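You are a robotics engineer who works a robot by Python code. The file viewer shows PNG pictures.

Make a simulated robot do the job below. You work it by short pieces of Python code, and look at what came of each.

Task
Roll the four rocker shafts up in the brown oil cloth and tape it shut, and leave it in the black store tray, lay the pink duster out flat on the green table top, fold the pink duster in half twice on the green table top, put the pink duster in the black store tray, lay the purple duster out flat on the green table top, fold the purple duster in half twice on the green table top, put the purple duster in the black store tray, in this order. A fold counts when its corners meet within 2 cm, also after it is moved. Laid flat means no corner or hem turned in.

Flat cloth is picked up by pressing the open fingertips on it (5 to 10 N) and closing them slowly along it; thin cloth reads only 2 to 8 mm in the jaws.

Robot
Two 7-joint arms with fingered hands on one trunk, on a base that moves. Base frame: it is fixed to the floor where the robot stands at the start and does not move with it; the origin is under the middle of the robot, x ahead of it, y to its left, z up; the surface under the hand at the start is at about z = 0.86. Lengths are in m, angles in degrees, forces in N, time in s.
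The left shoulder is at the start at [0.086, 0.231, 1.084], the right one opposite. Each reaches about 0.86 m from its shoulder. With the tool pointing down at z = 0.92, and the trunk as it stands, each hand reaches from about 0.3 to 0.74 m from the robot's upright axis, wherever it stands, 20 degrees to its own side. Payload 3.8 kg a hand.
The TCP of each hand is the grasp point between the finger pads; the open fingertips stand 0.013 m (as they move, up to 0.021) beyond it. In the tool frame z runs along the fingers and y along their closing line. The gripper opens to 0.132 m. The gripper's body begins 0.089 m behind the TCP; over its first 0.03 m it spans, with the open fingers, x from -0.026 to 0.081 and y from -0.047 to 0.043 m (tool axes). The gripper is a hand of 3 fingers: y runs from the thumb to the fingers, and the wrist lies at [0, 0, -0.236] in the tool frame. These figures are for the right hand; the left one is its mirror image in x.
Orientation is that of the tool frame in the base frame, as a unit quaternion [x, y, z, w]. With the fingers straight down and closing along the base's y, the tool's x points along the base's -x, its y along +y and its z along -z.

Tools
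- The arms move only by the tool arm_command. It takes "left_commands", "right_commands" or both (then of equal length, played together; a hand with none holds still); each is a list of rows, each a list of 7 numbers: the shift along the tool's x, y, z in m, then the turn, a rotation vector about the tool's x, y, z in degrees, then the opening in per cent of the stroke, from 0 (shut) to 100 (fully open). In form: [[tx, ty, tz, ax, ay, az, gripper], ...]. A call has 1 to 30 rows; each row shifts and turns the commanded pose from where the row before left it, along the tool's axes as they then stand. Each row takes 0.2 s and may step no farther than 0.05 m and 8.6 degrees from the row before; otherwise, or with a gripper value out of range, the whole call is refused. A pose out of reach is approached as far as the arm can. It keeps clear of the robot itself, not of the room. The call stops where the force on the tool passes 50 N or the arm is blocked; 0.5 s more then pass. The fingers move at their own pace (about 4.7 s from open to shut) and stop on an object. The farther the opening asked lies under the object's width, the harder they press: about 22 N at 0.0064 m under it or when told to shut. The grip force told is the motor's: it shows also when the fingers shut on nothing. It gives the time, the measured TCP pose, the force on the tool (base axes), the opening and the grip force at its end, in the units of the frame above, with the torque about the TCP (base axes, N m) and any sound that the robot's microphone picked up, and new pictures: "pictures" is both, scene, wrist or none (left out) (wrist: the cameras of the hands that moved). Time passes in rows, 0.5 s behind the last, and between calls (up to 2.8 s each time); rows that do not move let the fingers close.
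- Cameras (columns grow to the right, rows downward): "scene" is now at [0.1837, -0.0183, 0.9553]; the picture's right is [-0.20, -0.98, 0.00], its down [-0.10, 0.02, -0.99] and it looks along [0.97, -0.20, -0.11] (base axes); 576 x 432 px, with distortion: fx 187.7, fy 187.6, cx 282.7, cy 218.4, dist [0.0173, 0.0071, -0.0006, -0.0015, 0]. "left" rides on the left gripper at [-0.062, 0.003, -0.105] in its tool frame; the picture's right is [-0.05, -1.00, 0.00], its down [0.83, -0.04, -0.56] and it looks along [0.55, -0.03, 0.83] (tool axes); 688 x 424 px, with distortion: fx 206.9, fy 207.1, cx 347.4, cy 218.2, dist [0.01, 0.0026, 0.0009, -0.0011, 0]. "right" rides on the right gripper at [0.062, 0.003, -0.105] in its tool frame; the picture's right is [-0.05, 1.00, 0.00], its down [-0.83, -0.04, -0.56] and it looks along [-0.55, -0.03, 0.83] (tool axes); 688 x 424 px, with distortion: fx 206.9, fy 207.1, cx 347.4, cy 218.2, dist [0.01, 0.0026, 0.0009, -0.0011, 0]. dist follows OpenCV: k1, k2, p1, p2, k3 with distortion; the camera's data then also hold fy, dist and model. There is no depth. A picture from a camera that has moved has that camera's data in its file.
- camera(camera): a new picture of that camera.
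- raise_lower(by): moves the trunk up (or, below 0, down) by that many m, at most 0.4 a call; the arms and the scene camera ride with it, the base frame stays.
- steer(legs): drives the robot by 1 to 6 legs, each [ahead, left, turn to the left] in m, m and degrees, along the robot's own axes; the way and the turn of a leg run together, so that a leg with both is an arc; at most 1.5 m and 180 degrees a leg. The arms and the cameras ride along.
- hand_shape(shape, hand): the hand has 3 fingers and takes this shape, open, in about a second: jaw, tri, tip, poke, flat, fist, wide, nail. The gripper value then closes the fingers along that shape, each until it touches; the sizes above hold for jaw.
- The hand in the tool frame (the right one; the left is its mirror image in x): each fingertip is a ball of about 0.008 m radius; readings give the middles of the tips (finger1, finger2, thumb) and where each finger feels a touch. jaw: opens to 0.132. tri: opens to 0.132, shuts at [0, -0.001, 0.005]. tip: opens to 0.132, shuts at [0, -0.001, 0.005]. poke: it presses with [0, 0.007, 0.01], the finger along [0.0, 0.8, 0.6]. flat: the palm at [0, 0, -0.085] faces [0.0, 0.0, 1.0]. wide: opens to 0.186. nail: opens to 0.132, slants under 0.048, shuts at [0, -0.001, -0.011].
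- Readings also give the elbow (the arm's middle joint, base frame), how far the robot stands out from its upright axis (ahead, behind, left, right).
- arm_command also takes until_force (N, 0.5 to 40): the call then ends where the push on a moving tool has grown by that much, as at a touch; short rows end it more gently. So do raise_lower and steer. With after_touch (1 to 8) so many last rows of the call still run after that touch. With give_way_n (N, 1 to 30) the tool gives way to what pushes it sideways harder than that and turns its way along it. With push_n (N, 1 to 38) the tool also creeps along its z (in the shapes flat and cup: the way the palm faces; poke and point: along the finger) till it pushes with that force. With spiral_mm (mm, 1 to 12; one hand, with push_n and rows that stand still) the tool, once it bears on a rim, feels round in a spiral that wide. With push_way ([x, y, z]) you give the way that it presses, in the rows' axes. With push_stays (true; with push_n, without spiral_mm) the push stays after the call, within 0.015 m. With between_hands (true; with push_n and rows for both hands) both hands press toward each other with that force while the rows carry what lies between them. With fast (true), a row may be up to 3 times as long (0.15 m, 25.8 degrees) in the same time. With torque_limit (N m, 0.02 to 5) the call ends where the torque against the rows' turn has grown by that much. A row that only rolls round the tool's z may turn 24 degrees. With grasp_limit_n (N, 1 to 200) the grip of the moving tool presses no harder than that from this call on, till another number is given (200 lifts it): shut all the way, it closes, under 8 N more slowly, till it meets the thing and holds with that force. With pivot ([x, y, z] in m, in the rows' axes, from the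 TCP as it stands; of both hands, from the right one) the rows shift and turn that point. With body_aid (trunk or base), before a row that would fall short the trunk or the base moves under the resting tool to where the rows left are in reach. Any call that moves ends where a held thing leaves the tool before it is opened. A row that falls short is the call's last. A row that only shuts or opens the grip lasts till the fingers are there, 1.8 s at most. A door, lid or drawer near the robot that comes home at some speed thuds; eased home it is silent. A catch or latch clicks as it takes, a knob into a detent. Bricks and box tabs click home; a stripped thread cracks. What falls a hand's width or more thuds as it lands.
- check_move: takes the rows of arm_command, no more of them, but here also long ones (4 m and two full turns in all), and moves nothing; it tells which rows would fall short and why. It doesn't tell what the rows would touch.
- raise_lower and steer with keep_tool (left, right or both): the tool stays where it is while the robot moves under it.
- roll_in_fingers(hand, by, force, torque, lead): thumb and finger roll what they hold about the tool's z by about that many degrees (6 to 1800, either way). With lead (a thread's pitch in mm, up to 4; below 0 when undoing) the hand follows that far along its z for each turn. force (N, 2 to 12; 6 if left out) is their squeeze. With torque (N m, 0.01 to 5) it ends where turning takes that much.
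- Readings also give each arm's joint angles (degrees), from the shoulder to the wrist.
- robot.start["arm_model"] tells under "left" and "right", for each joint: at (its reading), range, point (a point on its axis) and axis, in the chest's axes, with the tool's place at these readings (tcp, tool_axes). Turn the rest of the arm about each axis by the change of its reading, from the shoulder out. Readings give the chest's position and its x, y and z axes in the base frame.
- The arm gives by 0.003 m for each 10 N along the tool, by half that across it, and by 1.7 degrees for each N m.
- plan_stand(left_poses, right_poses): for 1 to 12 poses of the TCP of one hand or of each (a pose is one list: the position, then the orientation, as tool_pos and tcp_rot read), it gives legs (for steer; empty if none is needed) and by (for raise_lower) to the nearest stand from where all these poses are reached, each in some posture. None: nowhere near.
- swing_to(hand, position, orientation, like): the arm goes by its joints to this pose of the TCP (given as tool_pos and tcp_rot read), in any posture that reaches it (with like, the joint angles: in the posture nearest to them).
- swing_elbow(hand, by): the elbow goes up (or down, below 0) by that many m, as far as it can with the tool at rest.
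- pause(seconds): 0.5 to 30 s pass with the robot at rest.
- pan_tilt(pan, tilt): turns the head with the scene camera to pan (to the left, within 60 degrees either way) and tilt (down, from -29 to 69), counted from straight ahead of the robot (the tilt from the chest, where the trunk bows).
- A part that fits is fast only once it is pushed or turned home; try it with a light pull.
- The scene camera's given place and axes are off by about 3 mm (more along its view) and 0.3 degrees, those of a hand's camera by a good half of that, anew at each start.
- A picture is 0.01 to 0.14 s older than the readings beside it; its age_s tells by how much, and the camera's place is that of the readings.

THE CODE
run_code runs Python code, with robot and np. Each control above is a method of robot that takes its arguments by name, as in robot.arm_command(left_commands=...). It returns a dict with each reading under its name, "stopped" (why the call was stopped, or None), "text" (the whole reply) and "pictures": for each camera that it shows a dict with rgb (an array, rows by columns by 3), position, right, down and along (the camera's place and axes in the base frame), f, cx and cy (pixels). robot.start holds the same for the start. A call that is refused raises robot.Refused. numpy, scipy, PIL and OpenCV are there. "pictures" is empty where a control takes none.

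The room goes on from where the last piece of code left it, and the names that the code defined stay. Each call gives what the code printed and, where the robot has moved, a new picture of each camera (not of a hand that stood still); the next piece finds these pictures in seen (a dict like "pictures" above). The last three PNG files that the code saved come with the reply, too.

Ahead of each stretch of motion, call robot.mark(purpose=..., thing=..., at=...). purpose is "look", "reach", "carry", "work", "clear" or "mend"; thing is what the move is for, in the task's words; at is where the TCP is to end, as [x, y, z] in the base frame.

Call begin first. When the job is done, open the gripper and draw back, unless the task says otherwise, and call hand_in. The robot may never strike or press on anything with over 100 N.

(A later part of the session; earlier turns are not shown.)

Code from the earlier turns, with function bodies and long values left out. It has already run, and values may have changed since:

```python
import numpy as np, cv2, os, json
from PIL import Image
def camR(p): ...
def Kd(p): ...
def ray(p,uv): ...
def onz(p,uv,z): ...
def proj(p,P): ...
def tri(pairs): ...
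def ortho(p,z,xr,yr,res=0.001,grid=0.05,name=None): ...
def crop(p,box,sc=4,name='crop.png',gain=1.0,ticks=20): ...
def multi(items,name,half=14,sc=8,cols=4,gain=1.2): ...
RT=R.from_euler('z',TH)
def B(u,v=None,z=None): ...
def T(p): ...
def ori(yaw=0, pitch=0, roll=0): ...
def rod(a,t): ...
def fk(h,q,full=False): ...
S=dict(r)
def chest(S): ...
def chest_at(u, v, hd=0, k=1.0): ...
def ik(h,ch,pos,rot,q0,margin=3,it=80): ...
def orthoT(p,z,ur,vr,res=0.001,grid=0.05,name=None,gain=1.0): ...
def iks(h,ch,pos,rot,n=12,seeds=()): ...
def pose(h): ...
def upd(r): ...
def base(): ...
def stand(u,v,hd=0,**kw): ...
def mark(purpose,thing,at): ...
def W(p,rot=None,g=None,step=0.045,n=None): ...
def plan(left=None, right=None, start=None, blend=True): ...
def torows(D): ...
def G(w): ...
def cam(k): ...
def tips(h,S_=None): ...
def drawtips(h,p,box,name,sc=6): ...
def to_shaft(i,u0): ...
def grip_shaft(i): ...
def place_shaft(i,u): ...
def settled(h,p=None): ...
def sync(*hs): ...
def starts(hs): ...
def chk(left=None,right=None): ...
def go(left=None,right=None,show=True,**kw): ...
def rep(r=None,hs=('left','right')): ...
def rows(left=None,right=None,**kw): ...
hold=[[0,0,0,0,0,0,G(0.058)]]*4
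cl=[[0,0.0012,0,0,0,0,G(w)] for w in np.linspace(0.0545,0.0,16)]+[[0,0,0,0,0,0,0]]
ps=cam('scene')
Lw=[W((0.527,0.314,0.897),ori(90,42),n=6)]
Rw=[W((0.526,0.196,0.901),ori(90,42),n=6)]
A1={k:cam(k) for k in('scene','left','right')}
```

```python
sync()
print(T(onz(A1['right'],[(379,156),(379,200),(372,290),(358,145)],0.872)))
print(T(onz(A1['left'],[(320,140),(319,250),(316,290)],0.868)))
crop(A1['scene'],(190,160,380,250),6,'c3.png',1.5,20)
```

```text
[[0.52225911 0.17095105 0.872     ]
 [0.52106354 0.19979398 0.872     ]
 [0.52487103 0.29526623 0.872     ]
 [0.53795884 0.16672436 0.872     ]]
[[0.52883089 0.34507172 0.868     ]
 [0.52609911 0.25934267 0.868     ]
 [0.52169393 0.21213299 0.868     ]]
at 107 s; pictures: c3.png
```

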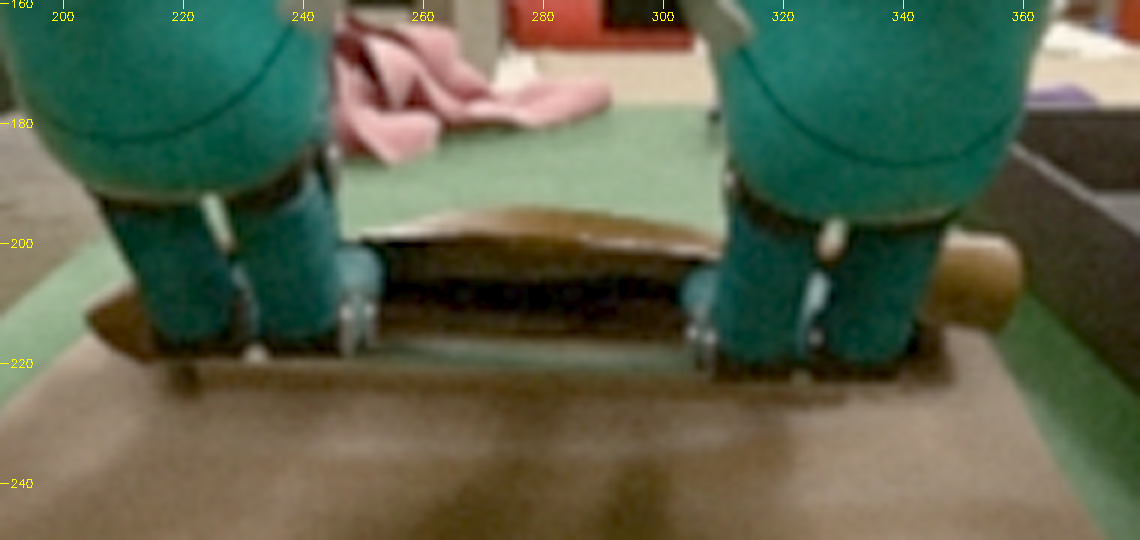

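```python
Lw=[W((0.514,0.314,0.895),ori(90,42),n=2),W((0.511,0.314,0.901),None,G(0.02),n=4),W((0.488,0.314,0.912),ori(90,36),G(0.03),n=3),W((0.49,0.314,0.95),ori(90,15),G(0.06),n=4),W((0.53,0.314,0.955),ori(90,0),G(0.10),n=4)]
Rw=[W((0.513,0.196,0.897),ori(90,42),n=2),W((0.510,0.196,0.903),None,G(0.02),n=4),W((0.487,0.196,0.914),ori(90,36),G(0.03),n=3),W((0.49,0.196,0.953),ori(90,15),G(0.06),n=4),W((0.53,0.196,0.958),ori(90,0),G(0.10),n=4)]
mark('clear','brown oil cloth',(0.53,0.196,0.958))
if chk(Lw,Rw): r=go(Lw,Rw)
def views(zl=0.875,ur=(0.36,0.70),vr=(0.08,0.44),box=(130,150,430,300),res=0.0006):
    A={k:cam(k) for k in('scene','left','right')}
    a=orthoT(A['right'],zl+0.003,ur,vr,res,0.02);b=orthoT(A['left'],zl,ur,vr,res,0.02)
    Image.fromarray(np.hstack([b,a])).save('o.png');crop(A['scene'],box,4,'c3.png',1.4,20);return A
A=views()
```

```text
17 ['every row is in reach']
t 110.4 stopped: None
 left: T[0.5307 0.3136 0.9552] z[ 0.  0. -1.] y[-1. -0. -0.] F[-0.2 -0.1 -0.2] w0.0988 gf0.0 q[124, 50, -94, 98, -72, 78, 70]
 right: T[0.5293 0.1962 0.9581] z[ 0.  0. -1.] y[-1. -0. -0.] F[-0.3 -0.2  0.2] w0.0977 gf0.1 q[101, 43, -59, 96, 89, -102, -105]
at 110 s; pictures: scene, right, left, o.png, c3.png
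```

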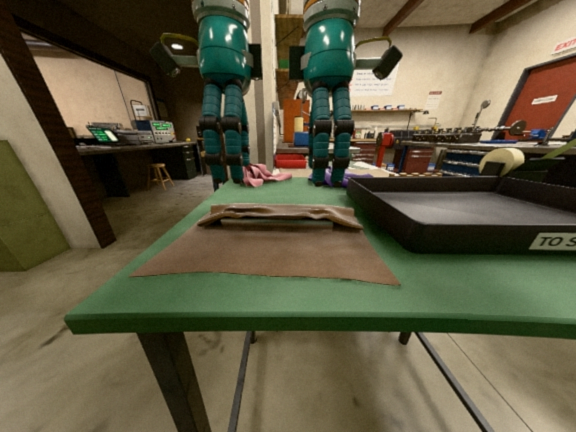

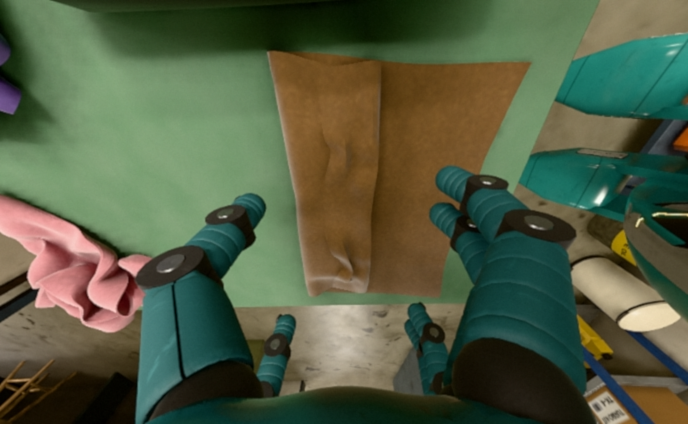

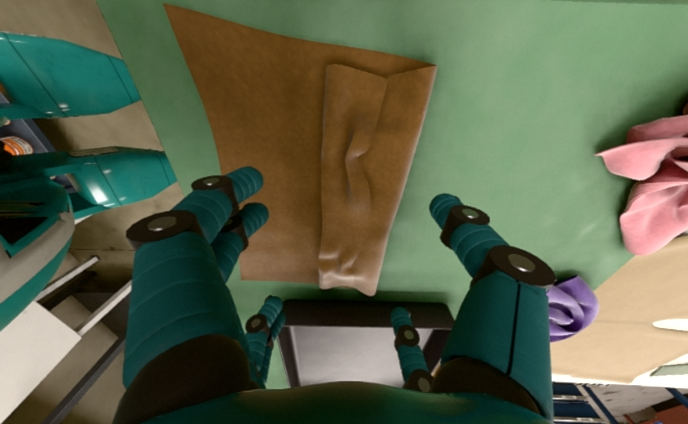

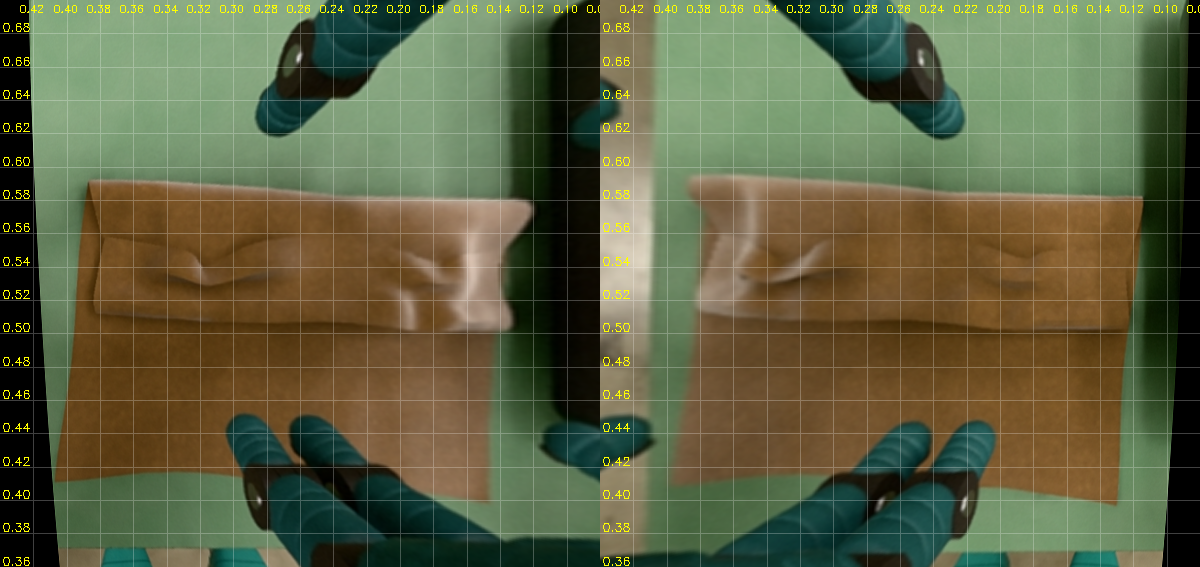

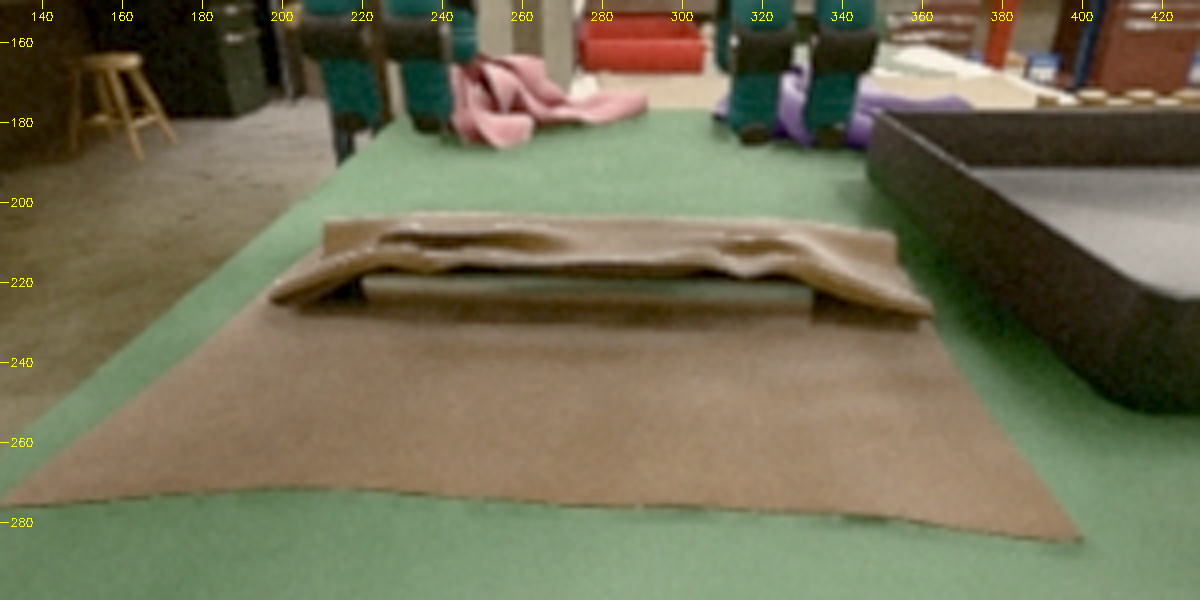

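```python
def enh(im,clip=4):
    lab=cv2.cvtColor(im,cv2.COLOR_RGB2LAB);lab[...,0]=cv2.createCLAHE(clip,(4,4)).apply(lab[...,0]);return cv2.cvtColor(lab,cv2.COLOR_LAB2RGB)
def avg(k,n=4):
    ps=[cam(k) for _ in range(n)];p=dict(ps[0]);p['rgb']=np.mean([q['rgb'] for q in ps],0).astype(np.uint8);return p
pl=avg('left');pr=avg('right')
a=enh(crop(pl,(290,40,460,310),4,None,1.2,20));b=enh(crop(pr,(250,40,420,310),4,None,1.2,20))
Image.fromarray(np.hstack([a,b])).save('c1.png')
```

```text
at 110 s; pictures: c1.png
```

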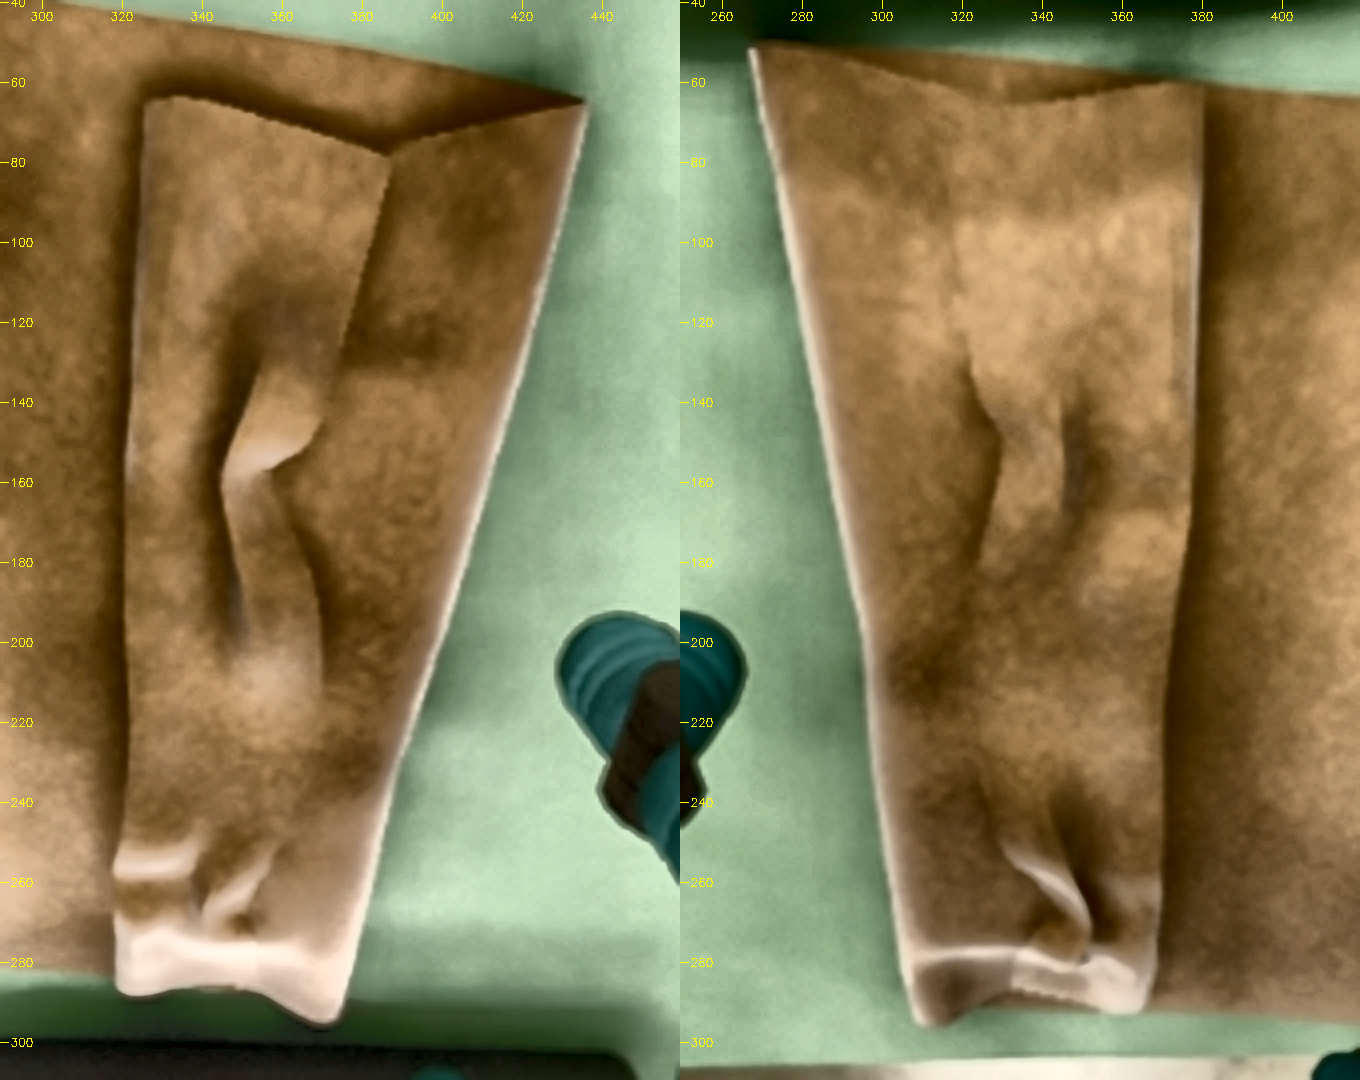

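```python
mark('reach','brown oil cloth',(0.533,0.188,0.895))
Lw=[W((0.538,0.312,0.91),ori(90,-0.7),G(0.021),n=6),W((0.538,0.312,0.898),n=3)]
Rw=[W((0.534,0.188,0.913),ori(90,-0.7),G(0.021),n=6),W((0.534,0.188,0.901),n=3)]
r=go(Lw,Rw)
hold=[[0,0,0,0,0,0,G(0.021)]]*6
r=rows(hold,hold,push_n=3)
print(T(S['left_wrist_torque']),T(S['right_wrist_torque']))
def close(name='c1.png',box=(230,20,470,360),sc=3):
    Image.fromarray(np.hstack([enh(crop(cam(k),box,sc,None,1.2,20),2) for k in('left','right')])).save(name)
close()
```

```text
t 112.7 stopped: None
 left: T[0.5378 0.3121 0.8982] z[-0.01 -0.   -1.  ] y[-1.   -0.    0.01] F[ 0.2 -0.4  0.1] w0.02 gf0.1 q[118, 47, -96, 96, -76, 73, 70]
 right: T[0.5335 0.1884 0.9011] z[-0.01 -0.   -1.  ] y[-1.   -0.    0.01] F[-0.1 -0.4  0. ] w0.0222 gf0.0 q[95, 42, -62, 96, 85, -98, -107]
t 114.1 stopped: None
 left: T[0.5379 0.3121 0.8915] z[-0.01  0.   -1.  ] y[-1.   -0.    0.01] F[-0.1 -0.   0.3] w0.0207 gf0.0 q[118, 47, -96, 96, -77, 72, 70]
 right: T[0.5335 0.1882 0.8945] z[-0.01 -0.   -1.  ] y[-1.   -0.    0.01] F[-0.2 -0.4  1.3] w0.0222 gf0.1 q[94, 42, -62, 96, 84, -97, -108]
[ 0.00343858 -0.01970219  0.01      ] [0.06082585 0.00046465 0.01      ]
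at 114 s; pictures: scene, right, left, c1.png
```

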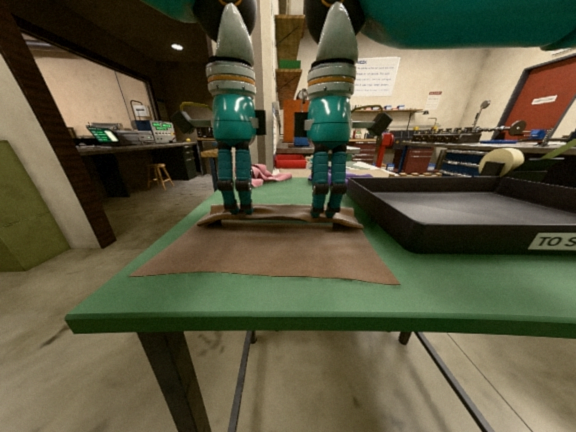

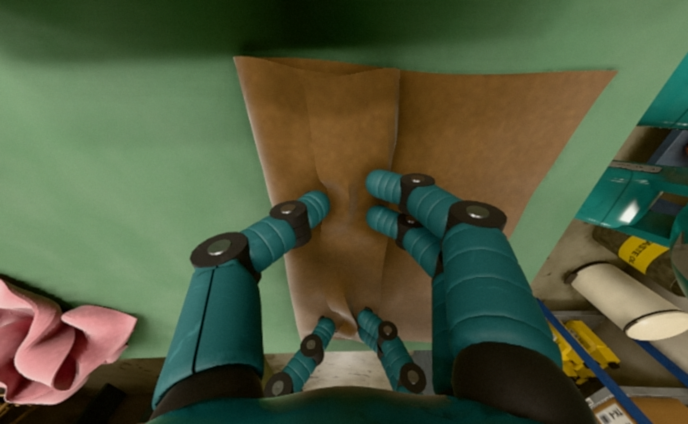

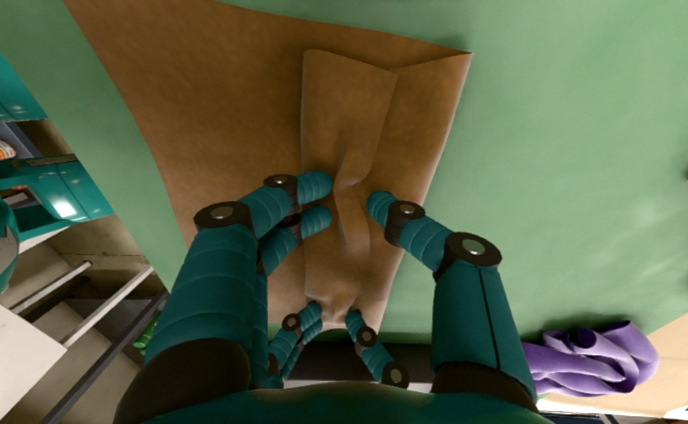

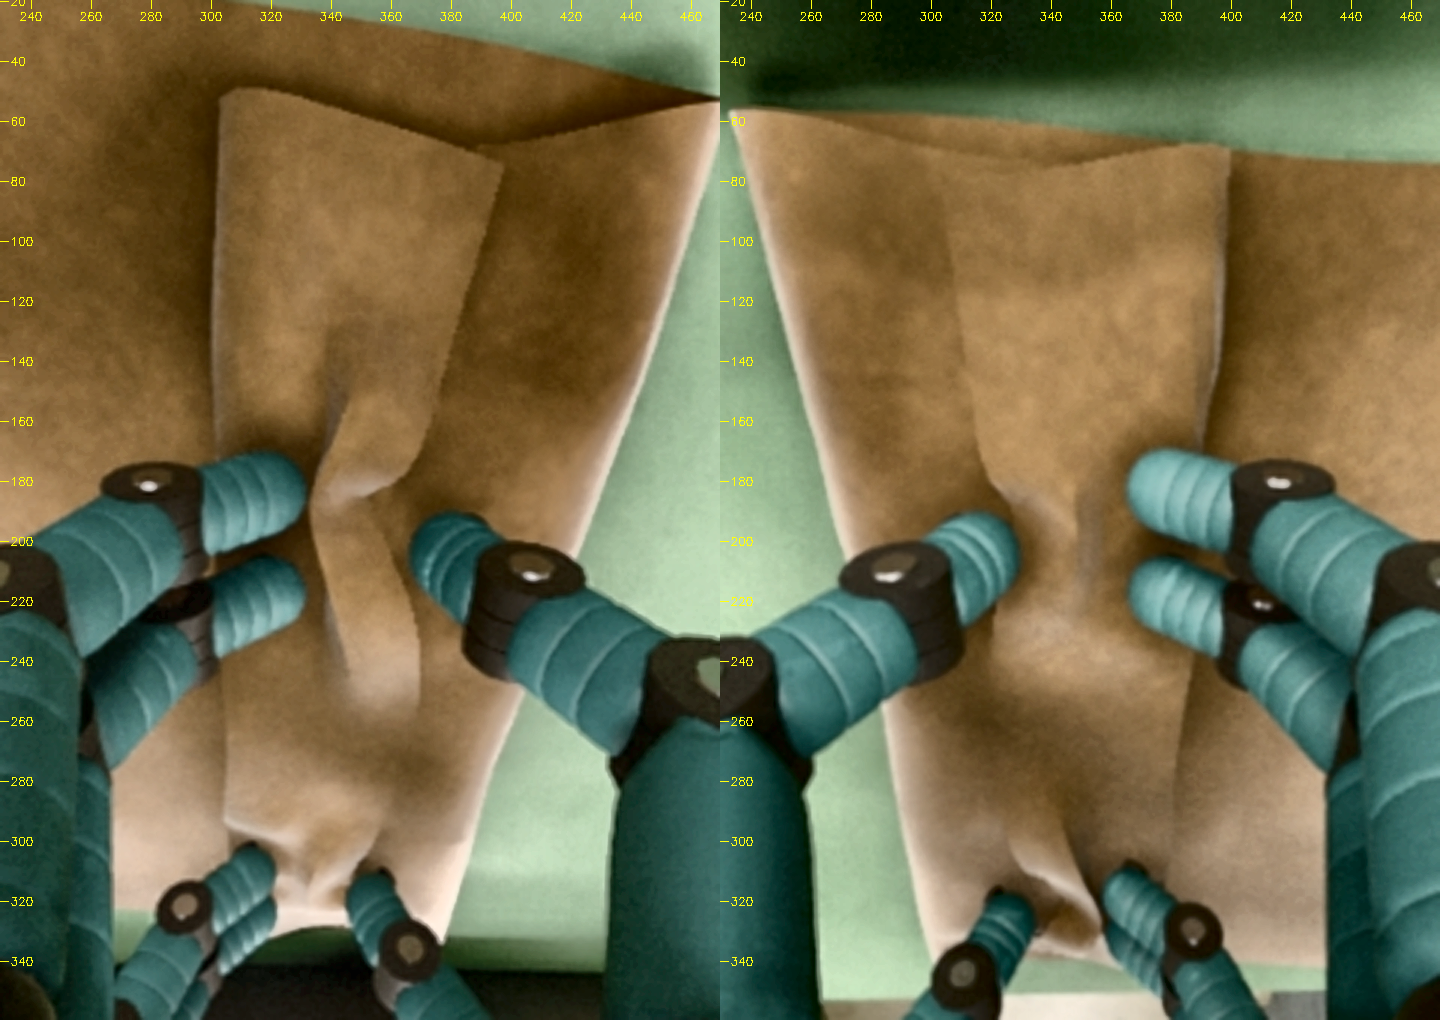

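```python
mark('work','brown oil cloth',(0.52,0.188,0.905))
cl=[[0,0.001,0,0,0,0,G(w)] for w in(0.0175,0.014,0.0105,0.007,0.0035,0)]+[[0,0,0,0,0,0,0]]*2
r=rows(cl,cl,push_n=2)
print(S['left_fingertips'],S['right_fingertips'])
close()
```

```text
t 116.2 stopped: None
 left: T[0.5319 0.3122 0.889 ] z[-0.01 -0.   -1.  ] y[-1.   -0.    0.01] F[-0.3 -0.2  0.5] w0.0 gf21.5 q[118, 47, -96, 97, -77, 72, 71]
 right: T[0.5268 0.1885 0.8905] z[-0.01  0.   -1.  ] y[-1.   -0.    0.01] F[-0.4 -0.2  3.1] w0.0007 gf22.0 q[94, 43, -62, 98, 84, -97, -106]
[[-0.0116, 0.0018, 0.0042], [0.0116, 0.0017, 0.0051], [-0.0004, -0.0022, 0.0045]] [[0.0116, 0.0002, 0.0024], [-0.0123, 0.0019, 0.0038], [-0.0004, -0.0014, -0.0011]]
at 116 s; pictures: scene, right, left, c1.png
```

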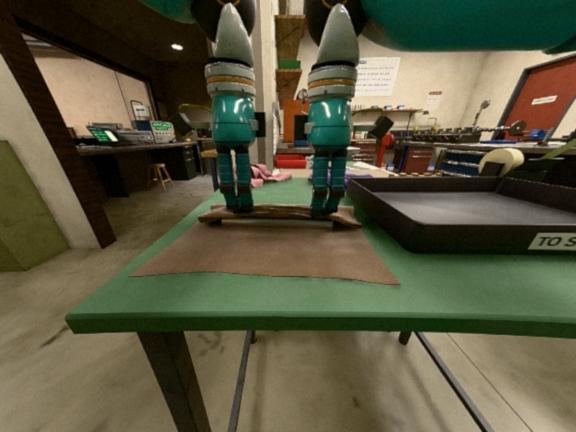

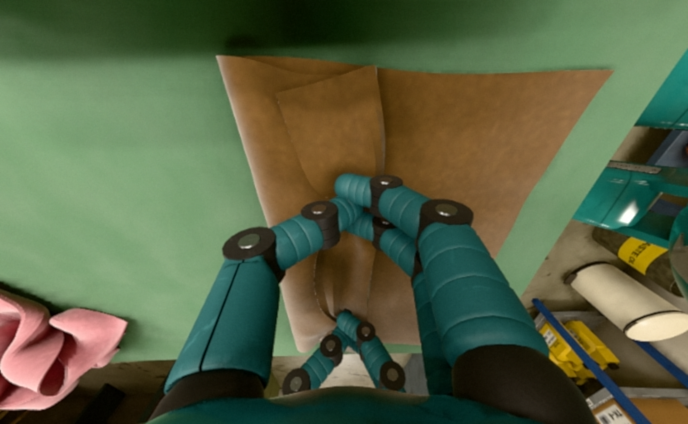

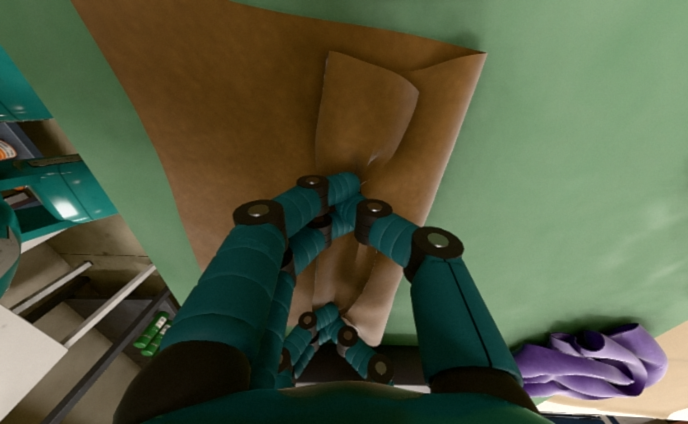

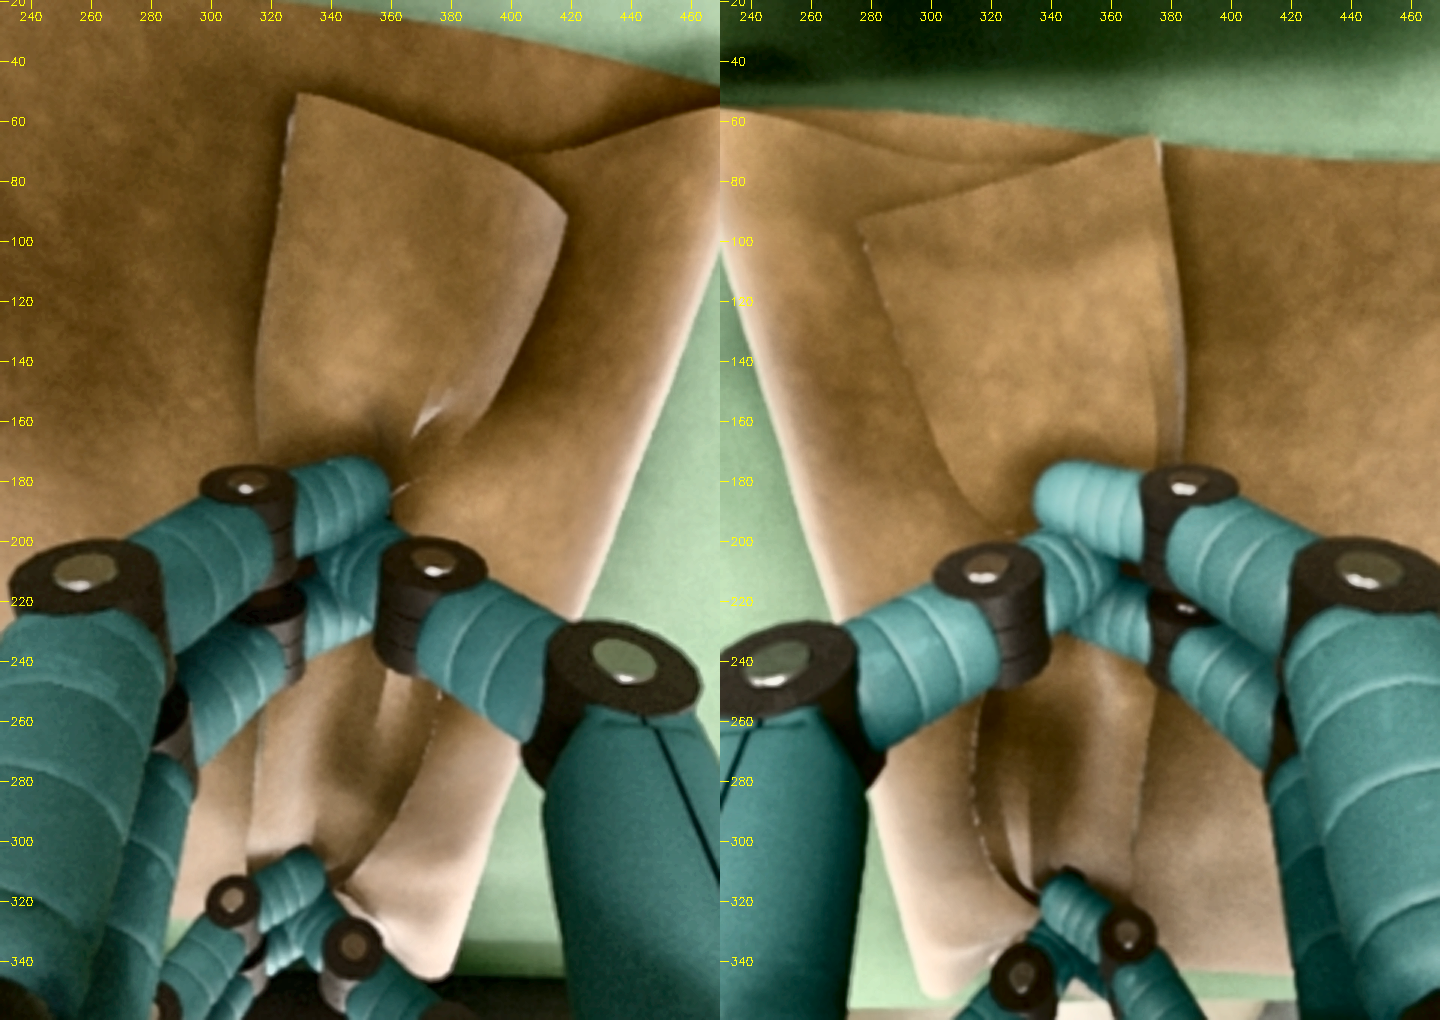

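```python
pL,pR=pose('left')[0],pose('right')[0]
r=go([W(pL+[-0.012,0,0.018],ori(90,4),step=0.006)],[W(pR+[-0.012,0,0.019],ori(90,4),step=0.006)])
close();crop(cam('scene'),(170,150,400,260),5,'c3.png',1.4,20)
```

```text
t 117.7 stopped: None
 left: T[0.5196 0.3121 0.9066] z[ 0.07 -0.   -1.  ] y[-1.    0.01 -0.07] F[-0.3  0.1 -0.3] w0.0 gf7.8 q[120, 50, -96, 104, -81, 71, 77]
 right: T[0.5152 0.1884 0.9083] z[ 0.07 -0.   -1.  ] y[-1.    0.   -0.07] F[-0.1 -0.6 -0.2] w0.0 gf22.1 q[95, 45, -61, 105, 82, -98, -101]
at 118 s; pictures: scene, right, left, c1.png, c3.png
```

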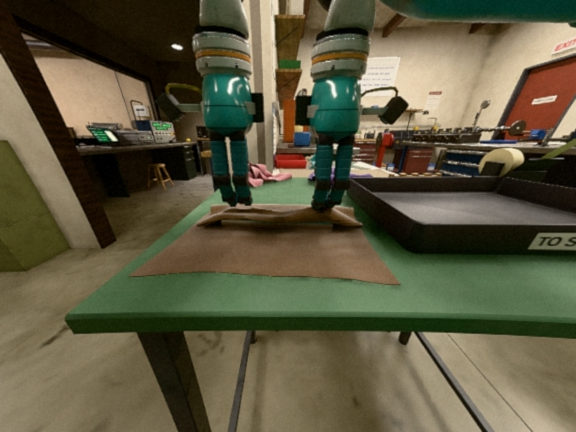

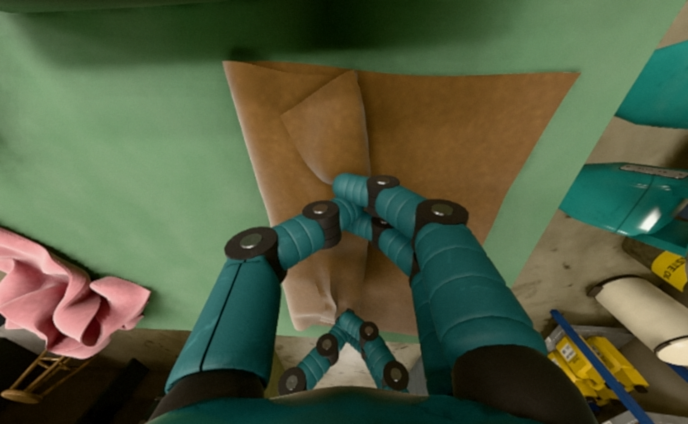

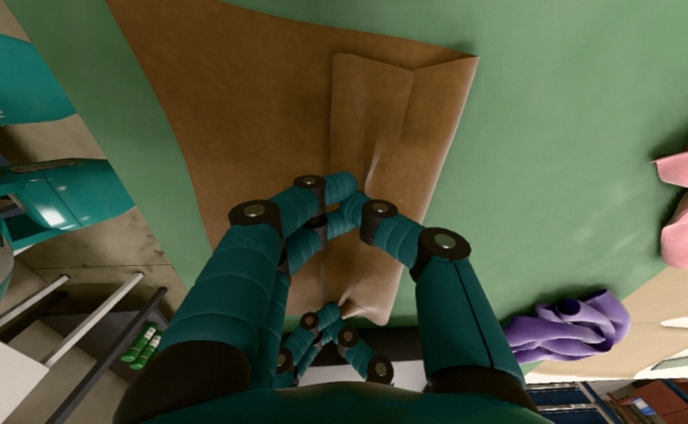

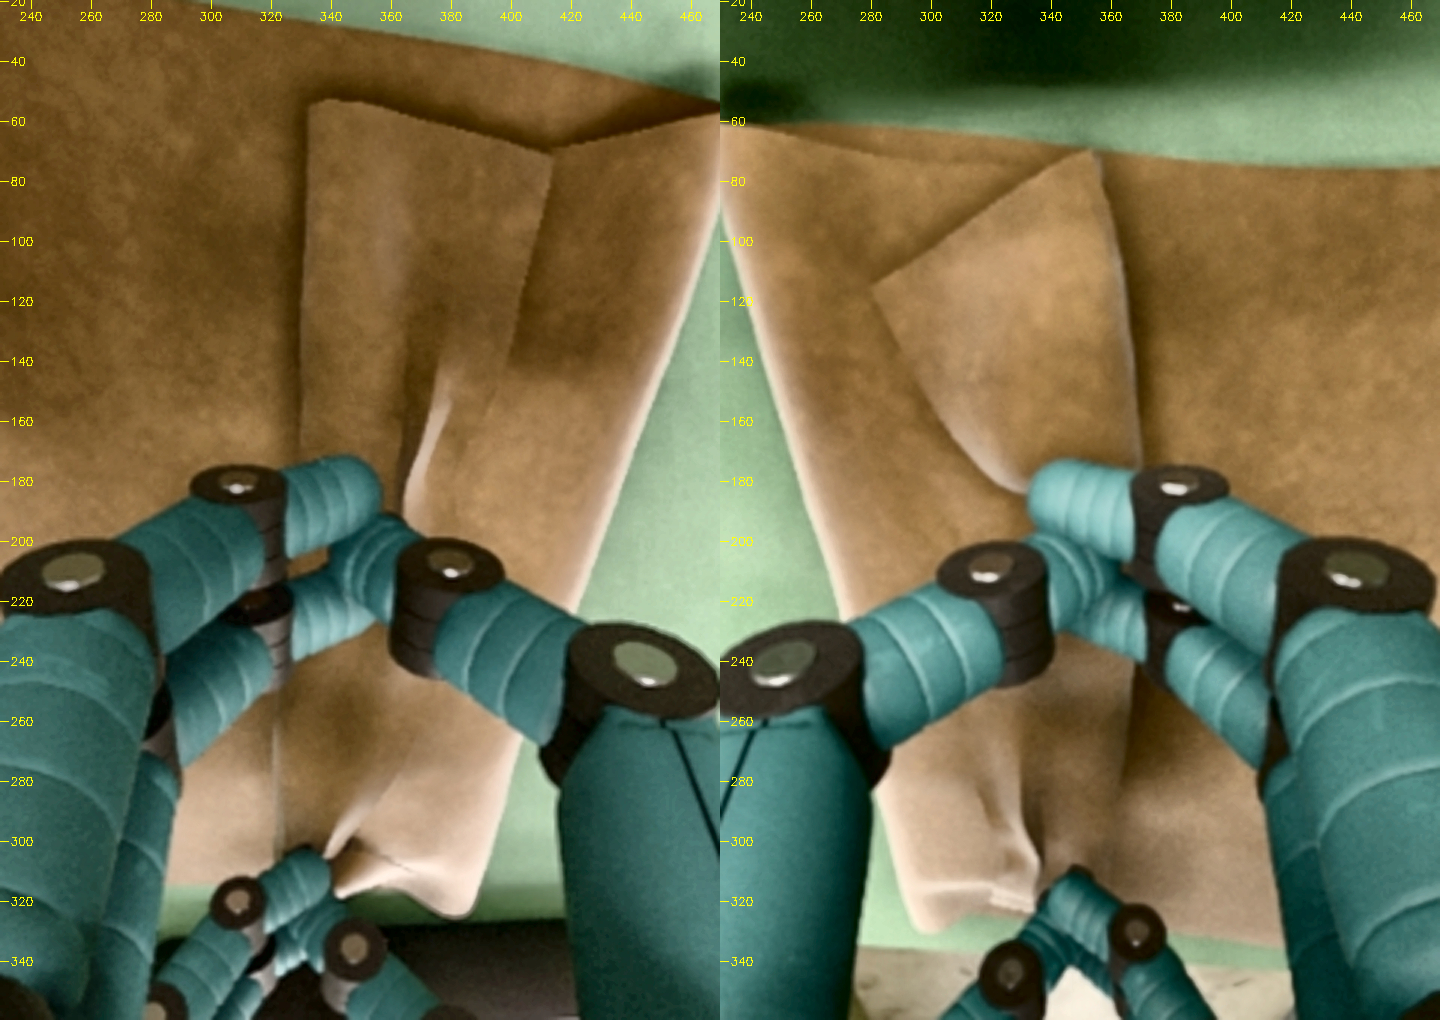

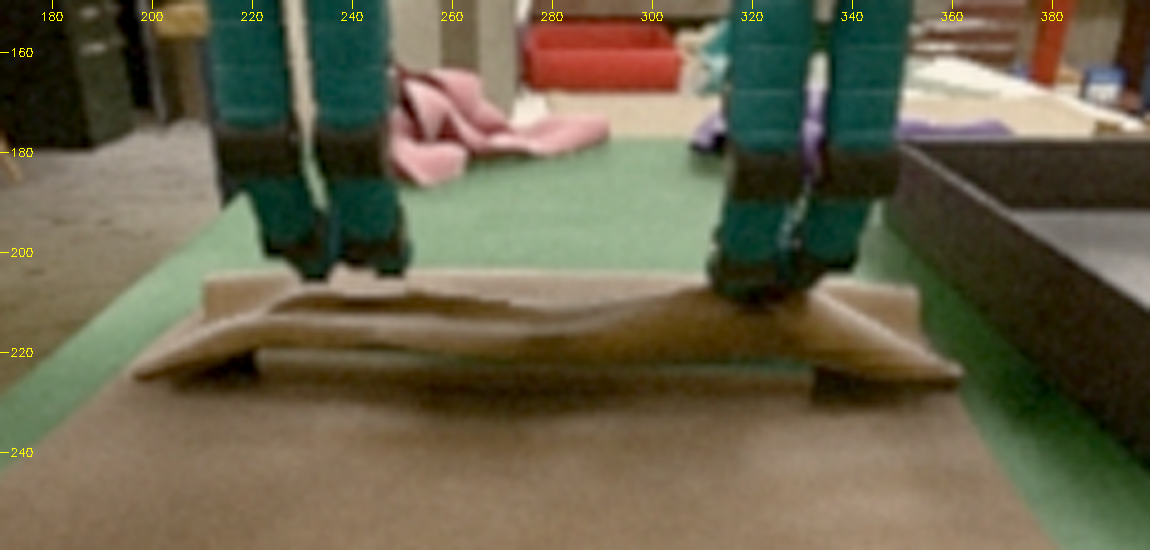

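```python
r=go([W((0.535,0.305,0.915),ori(90,0),G(0.03),n=7)],[W((0.498,0.19,0.914),ori(90,12),n=3),W((0.478,0.19,0.905),ori(90,22),n=4)])
close();crop(cam('scene'),(170,150,400,260),5,'c3.png',1.4,20)
```

```text
t 119.9 stopped: None
 left: T[0.5351 0.3052 0.9149] z[-0.01 -0.   -1.  ] y[-1.    0.    0.01] F[-0.2 -0.   0.3] w0.0307 gf0.0 q[120, 47, -94, 96, -75, 75, 70]
 right: T[0.4782 0.1892 0.9044] z[ 0.38 -0.   -0.93] y[-0.93  0.   -0.38] F[-0.3 -0.4  0. ] w0.0 gf21.9 q[94, 46, -66, 127, 64, -99, -82]
at 120 s; pictures: scene, right, left, c1.png, c3.png
```

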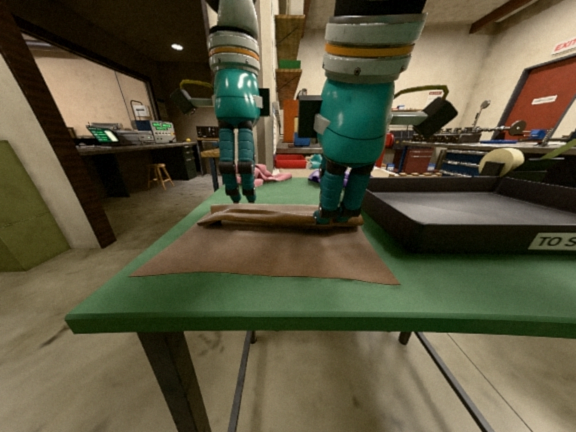

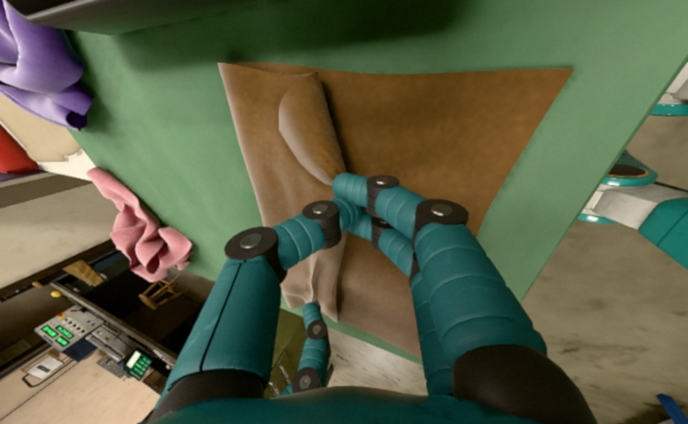

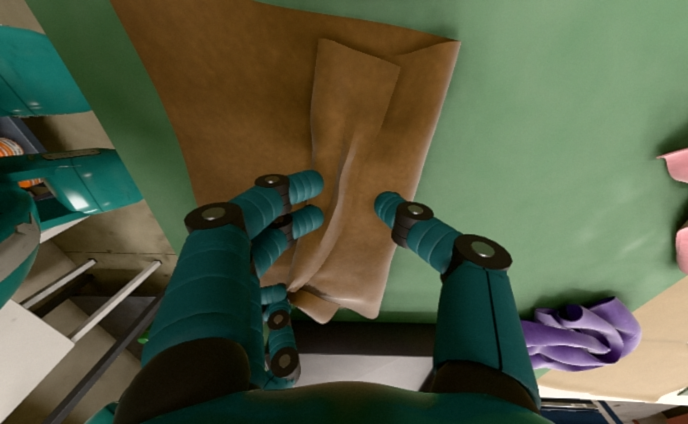

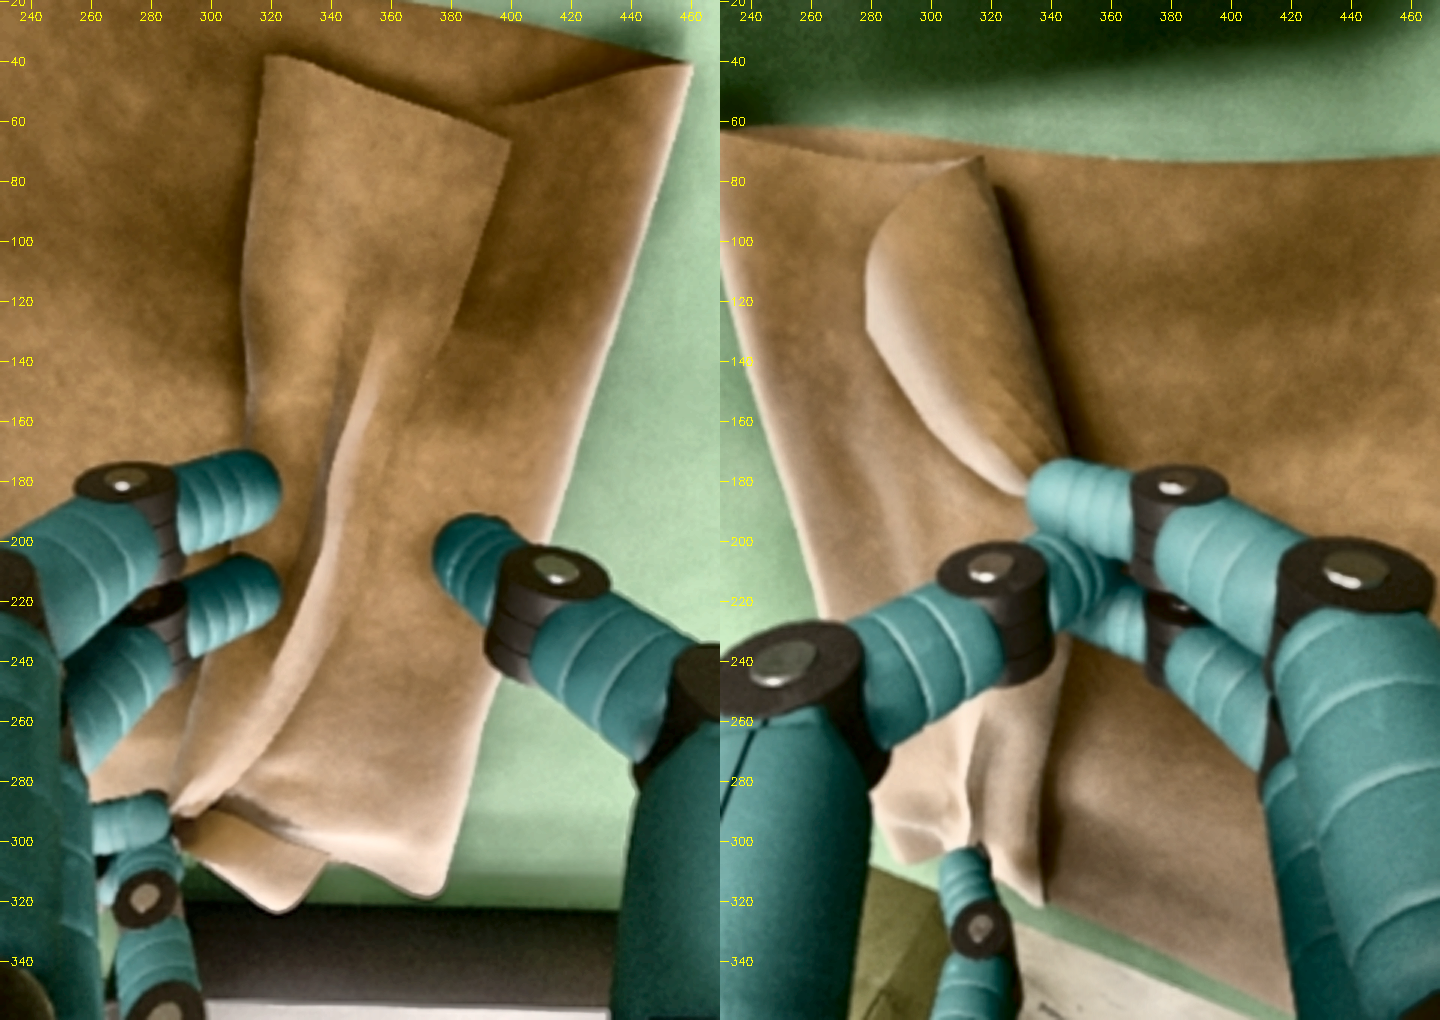

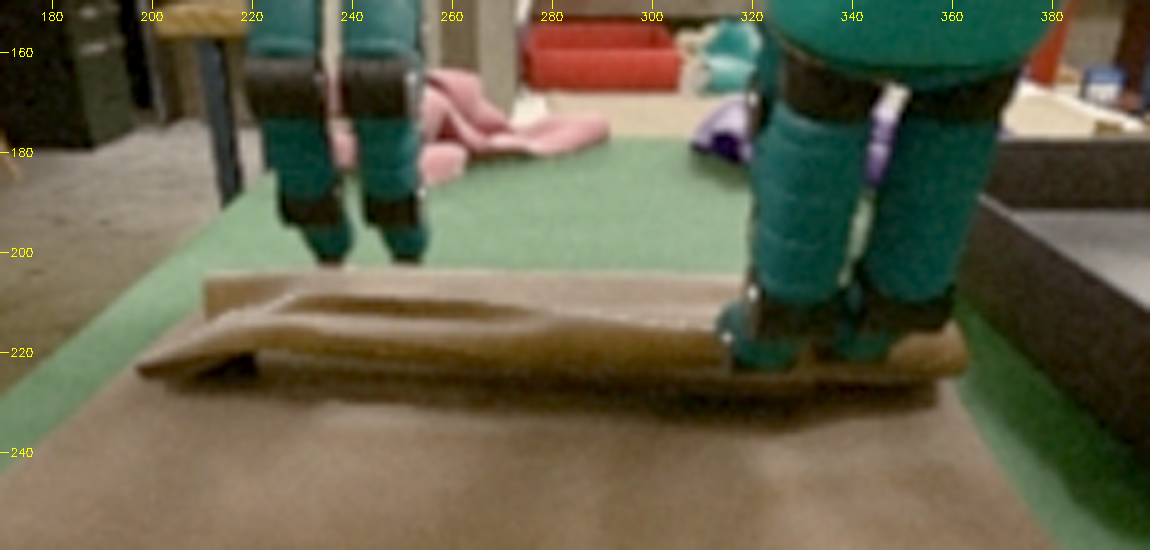

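```python
def thumb_at(p,rot,w): return np.array(p)-(RT.inv()*rot).apply([0,-(w/2+0.009),0.004])
def fing_at(p,rot,w): return np.array(p)-(RT.inv()*rot).apply([0,(w/2+0.008),0.005])
o=ori(90,-10);w=0.06
Lw=[W(thumb_at((0.562,0.305,0.900),o,w),o,G(w),n=5),W(thumb_at((0.556,0.305,0.8865),o,w),n=3),W(thumb_at((0.516,0.305,0.8865),o,w),n=5),W(thumb_at((0.502,0.305,0.881),o,w),n=2),W(thumb_at((0.494,0.305,0.870),o,w),n=2),W(thumb_at((0.478,0.305,0.8685),o,w),n=3)]
Rw=[W(None,n=5),W(None,n=3),W((0.474,0.19,0.898),ori(90,22),n=5),W((0.474,0.19,0.892),n=2),W((0.476,0.19,0.886),n=2),W((0.478,0.19,0.882),n=3)]
mark('work','brown oil cloth',Lw[-1]['p'])
if chk(Lw,Rw): r=go(Lw,Rw)
close(box=(230,20,530,360),sc=2);crop(cam('scene'),(170,150,400,260),5,'c3.png',1.4,20)
```

```text
20 ['every row is in reach']
t 124.7 stopped: None
 left: T[0.4398 0.3056 0.8795] z[-0.18  0.01 -0.98] y[-0.98  0.    0.18] F[0.  0.  0.2] w0.0596 gf0.1 q[117, 48, -95, 108, -71, 73, 79]
 right: T[0.4785 0.1893 0.8802] z[ 0.38 -0.   -0.93] y[-0.93  0.   -0.38] F[-0.3 -0.7  0.1] w0.0 gf22.1 q[91, 46, -68, 127, 60, -97, -82]
at 125 s; pictures: scene, right, left, c1.png, c3.png
```

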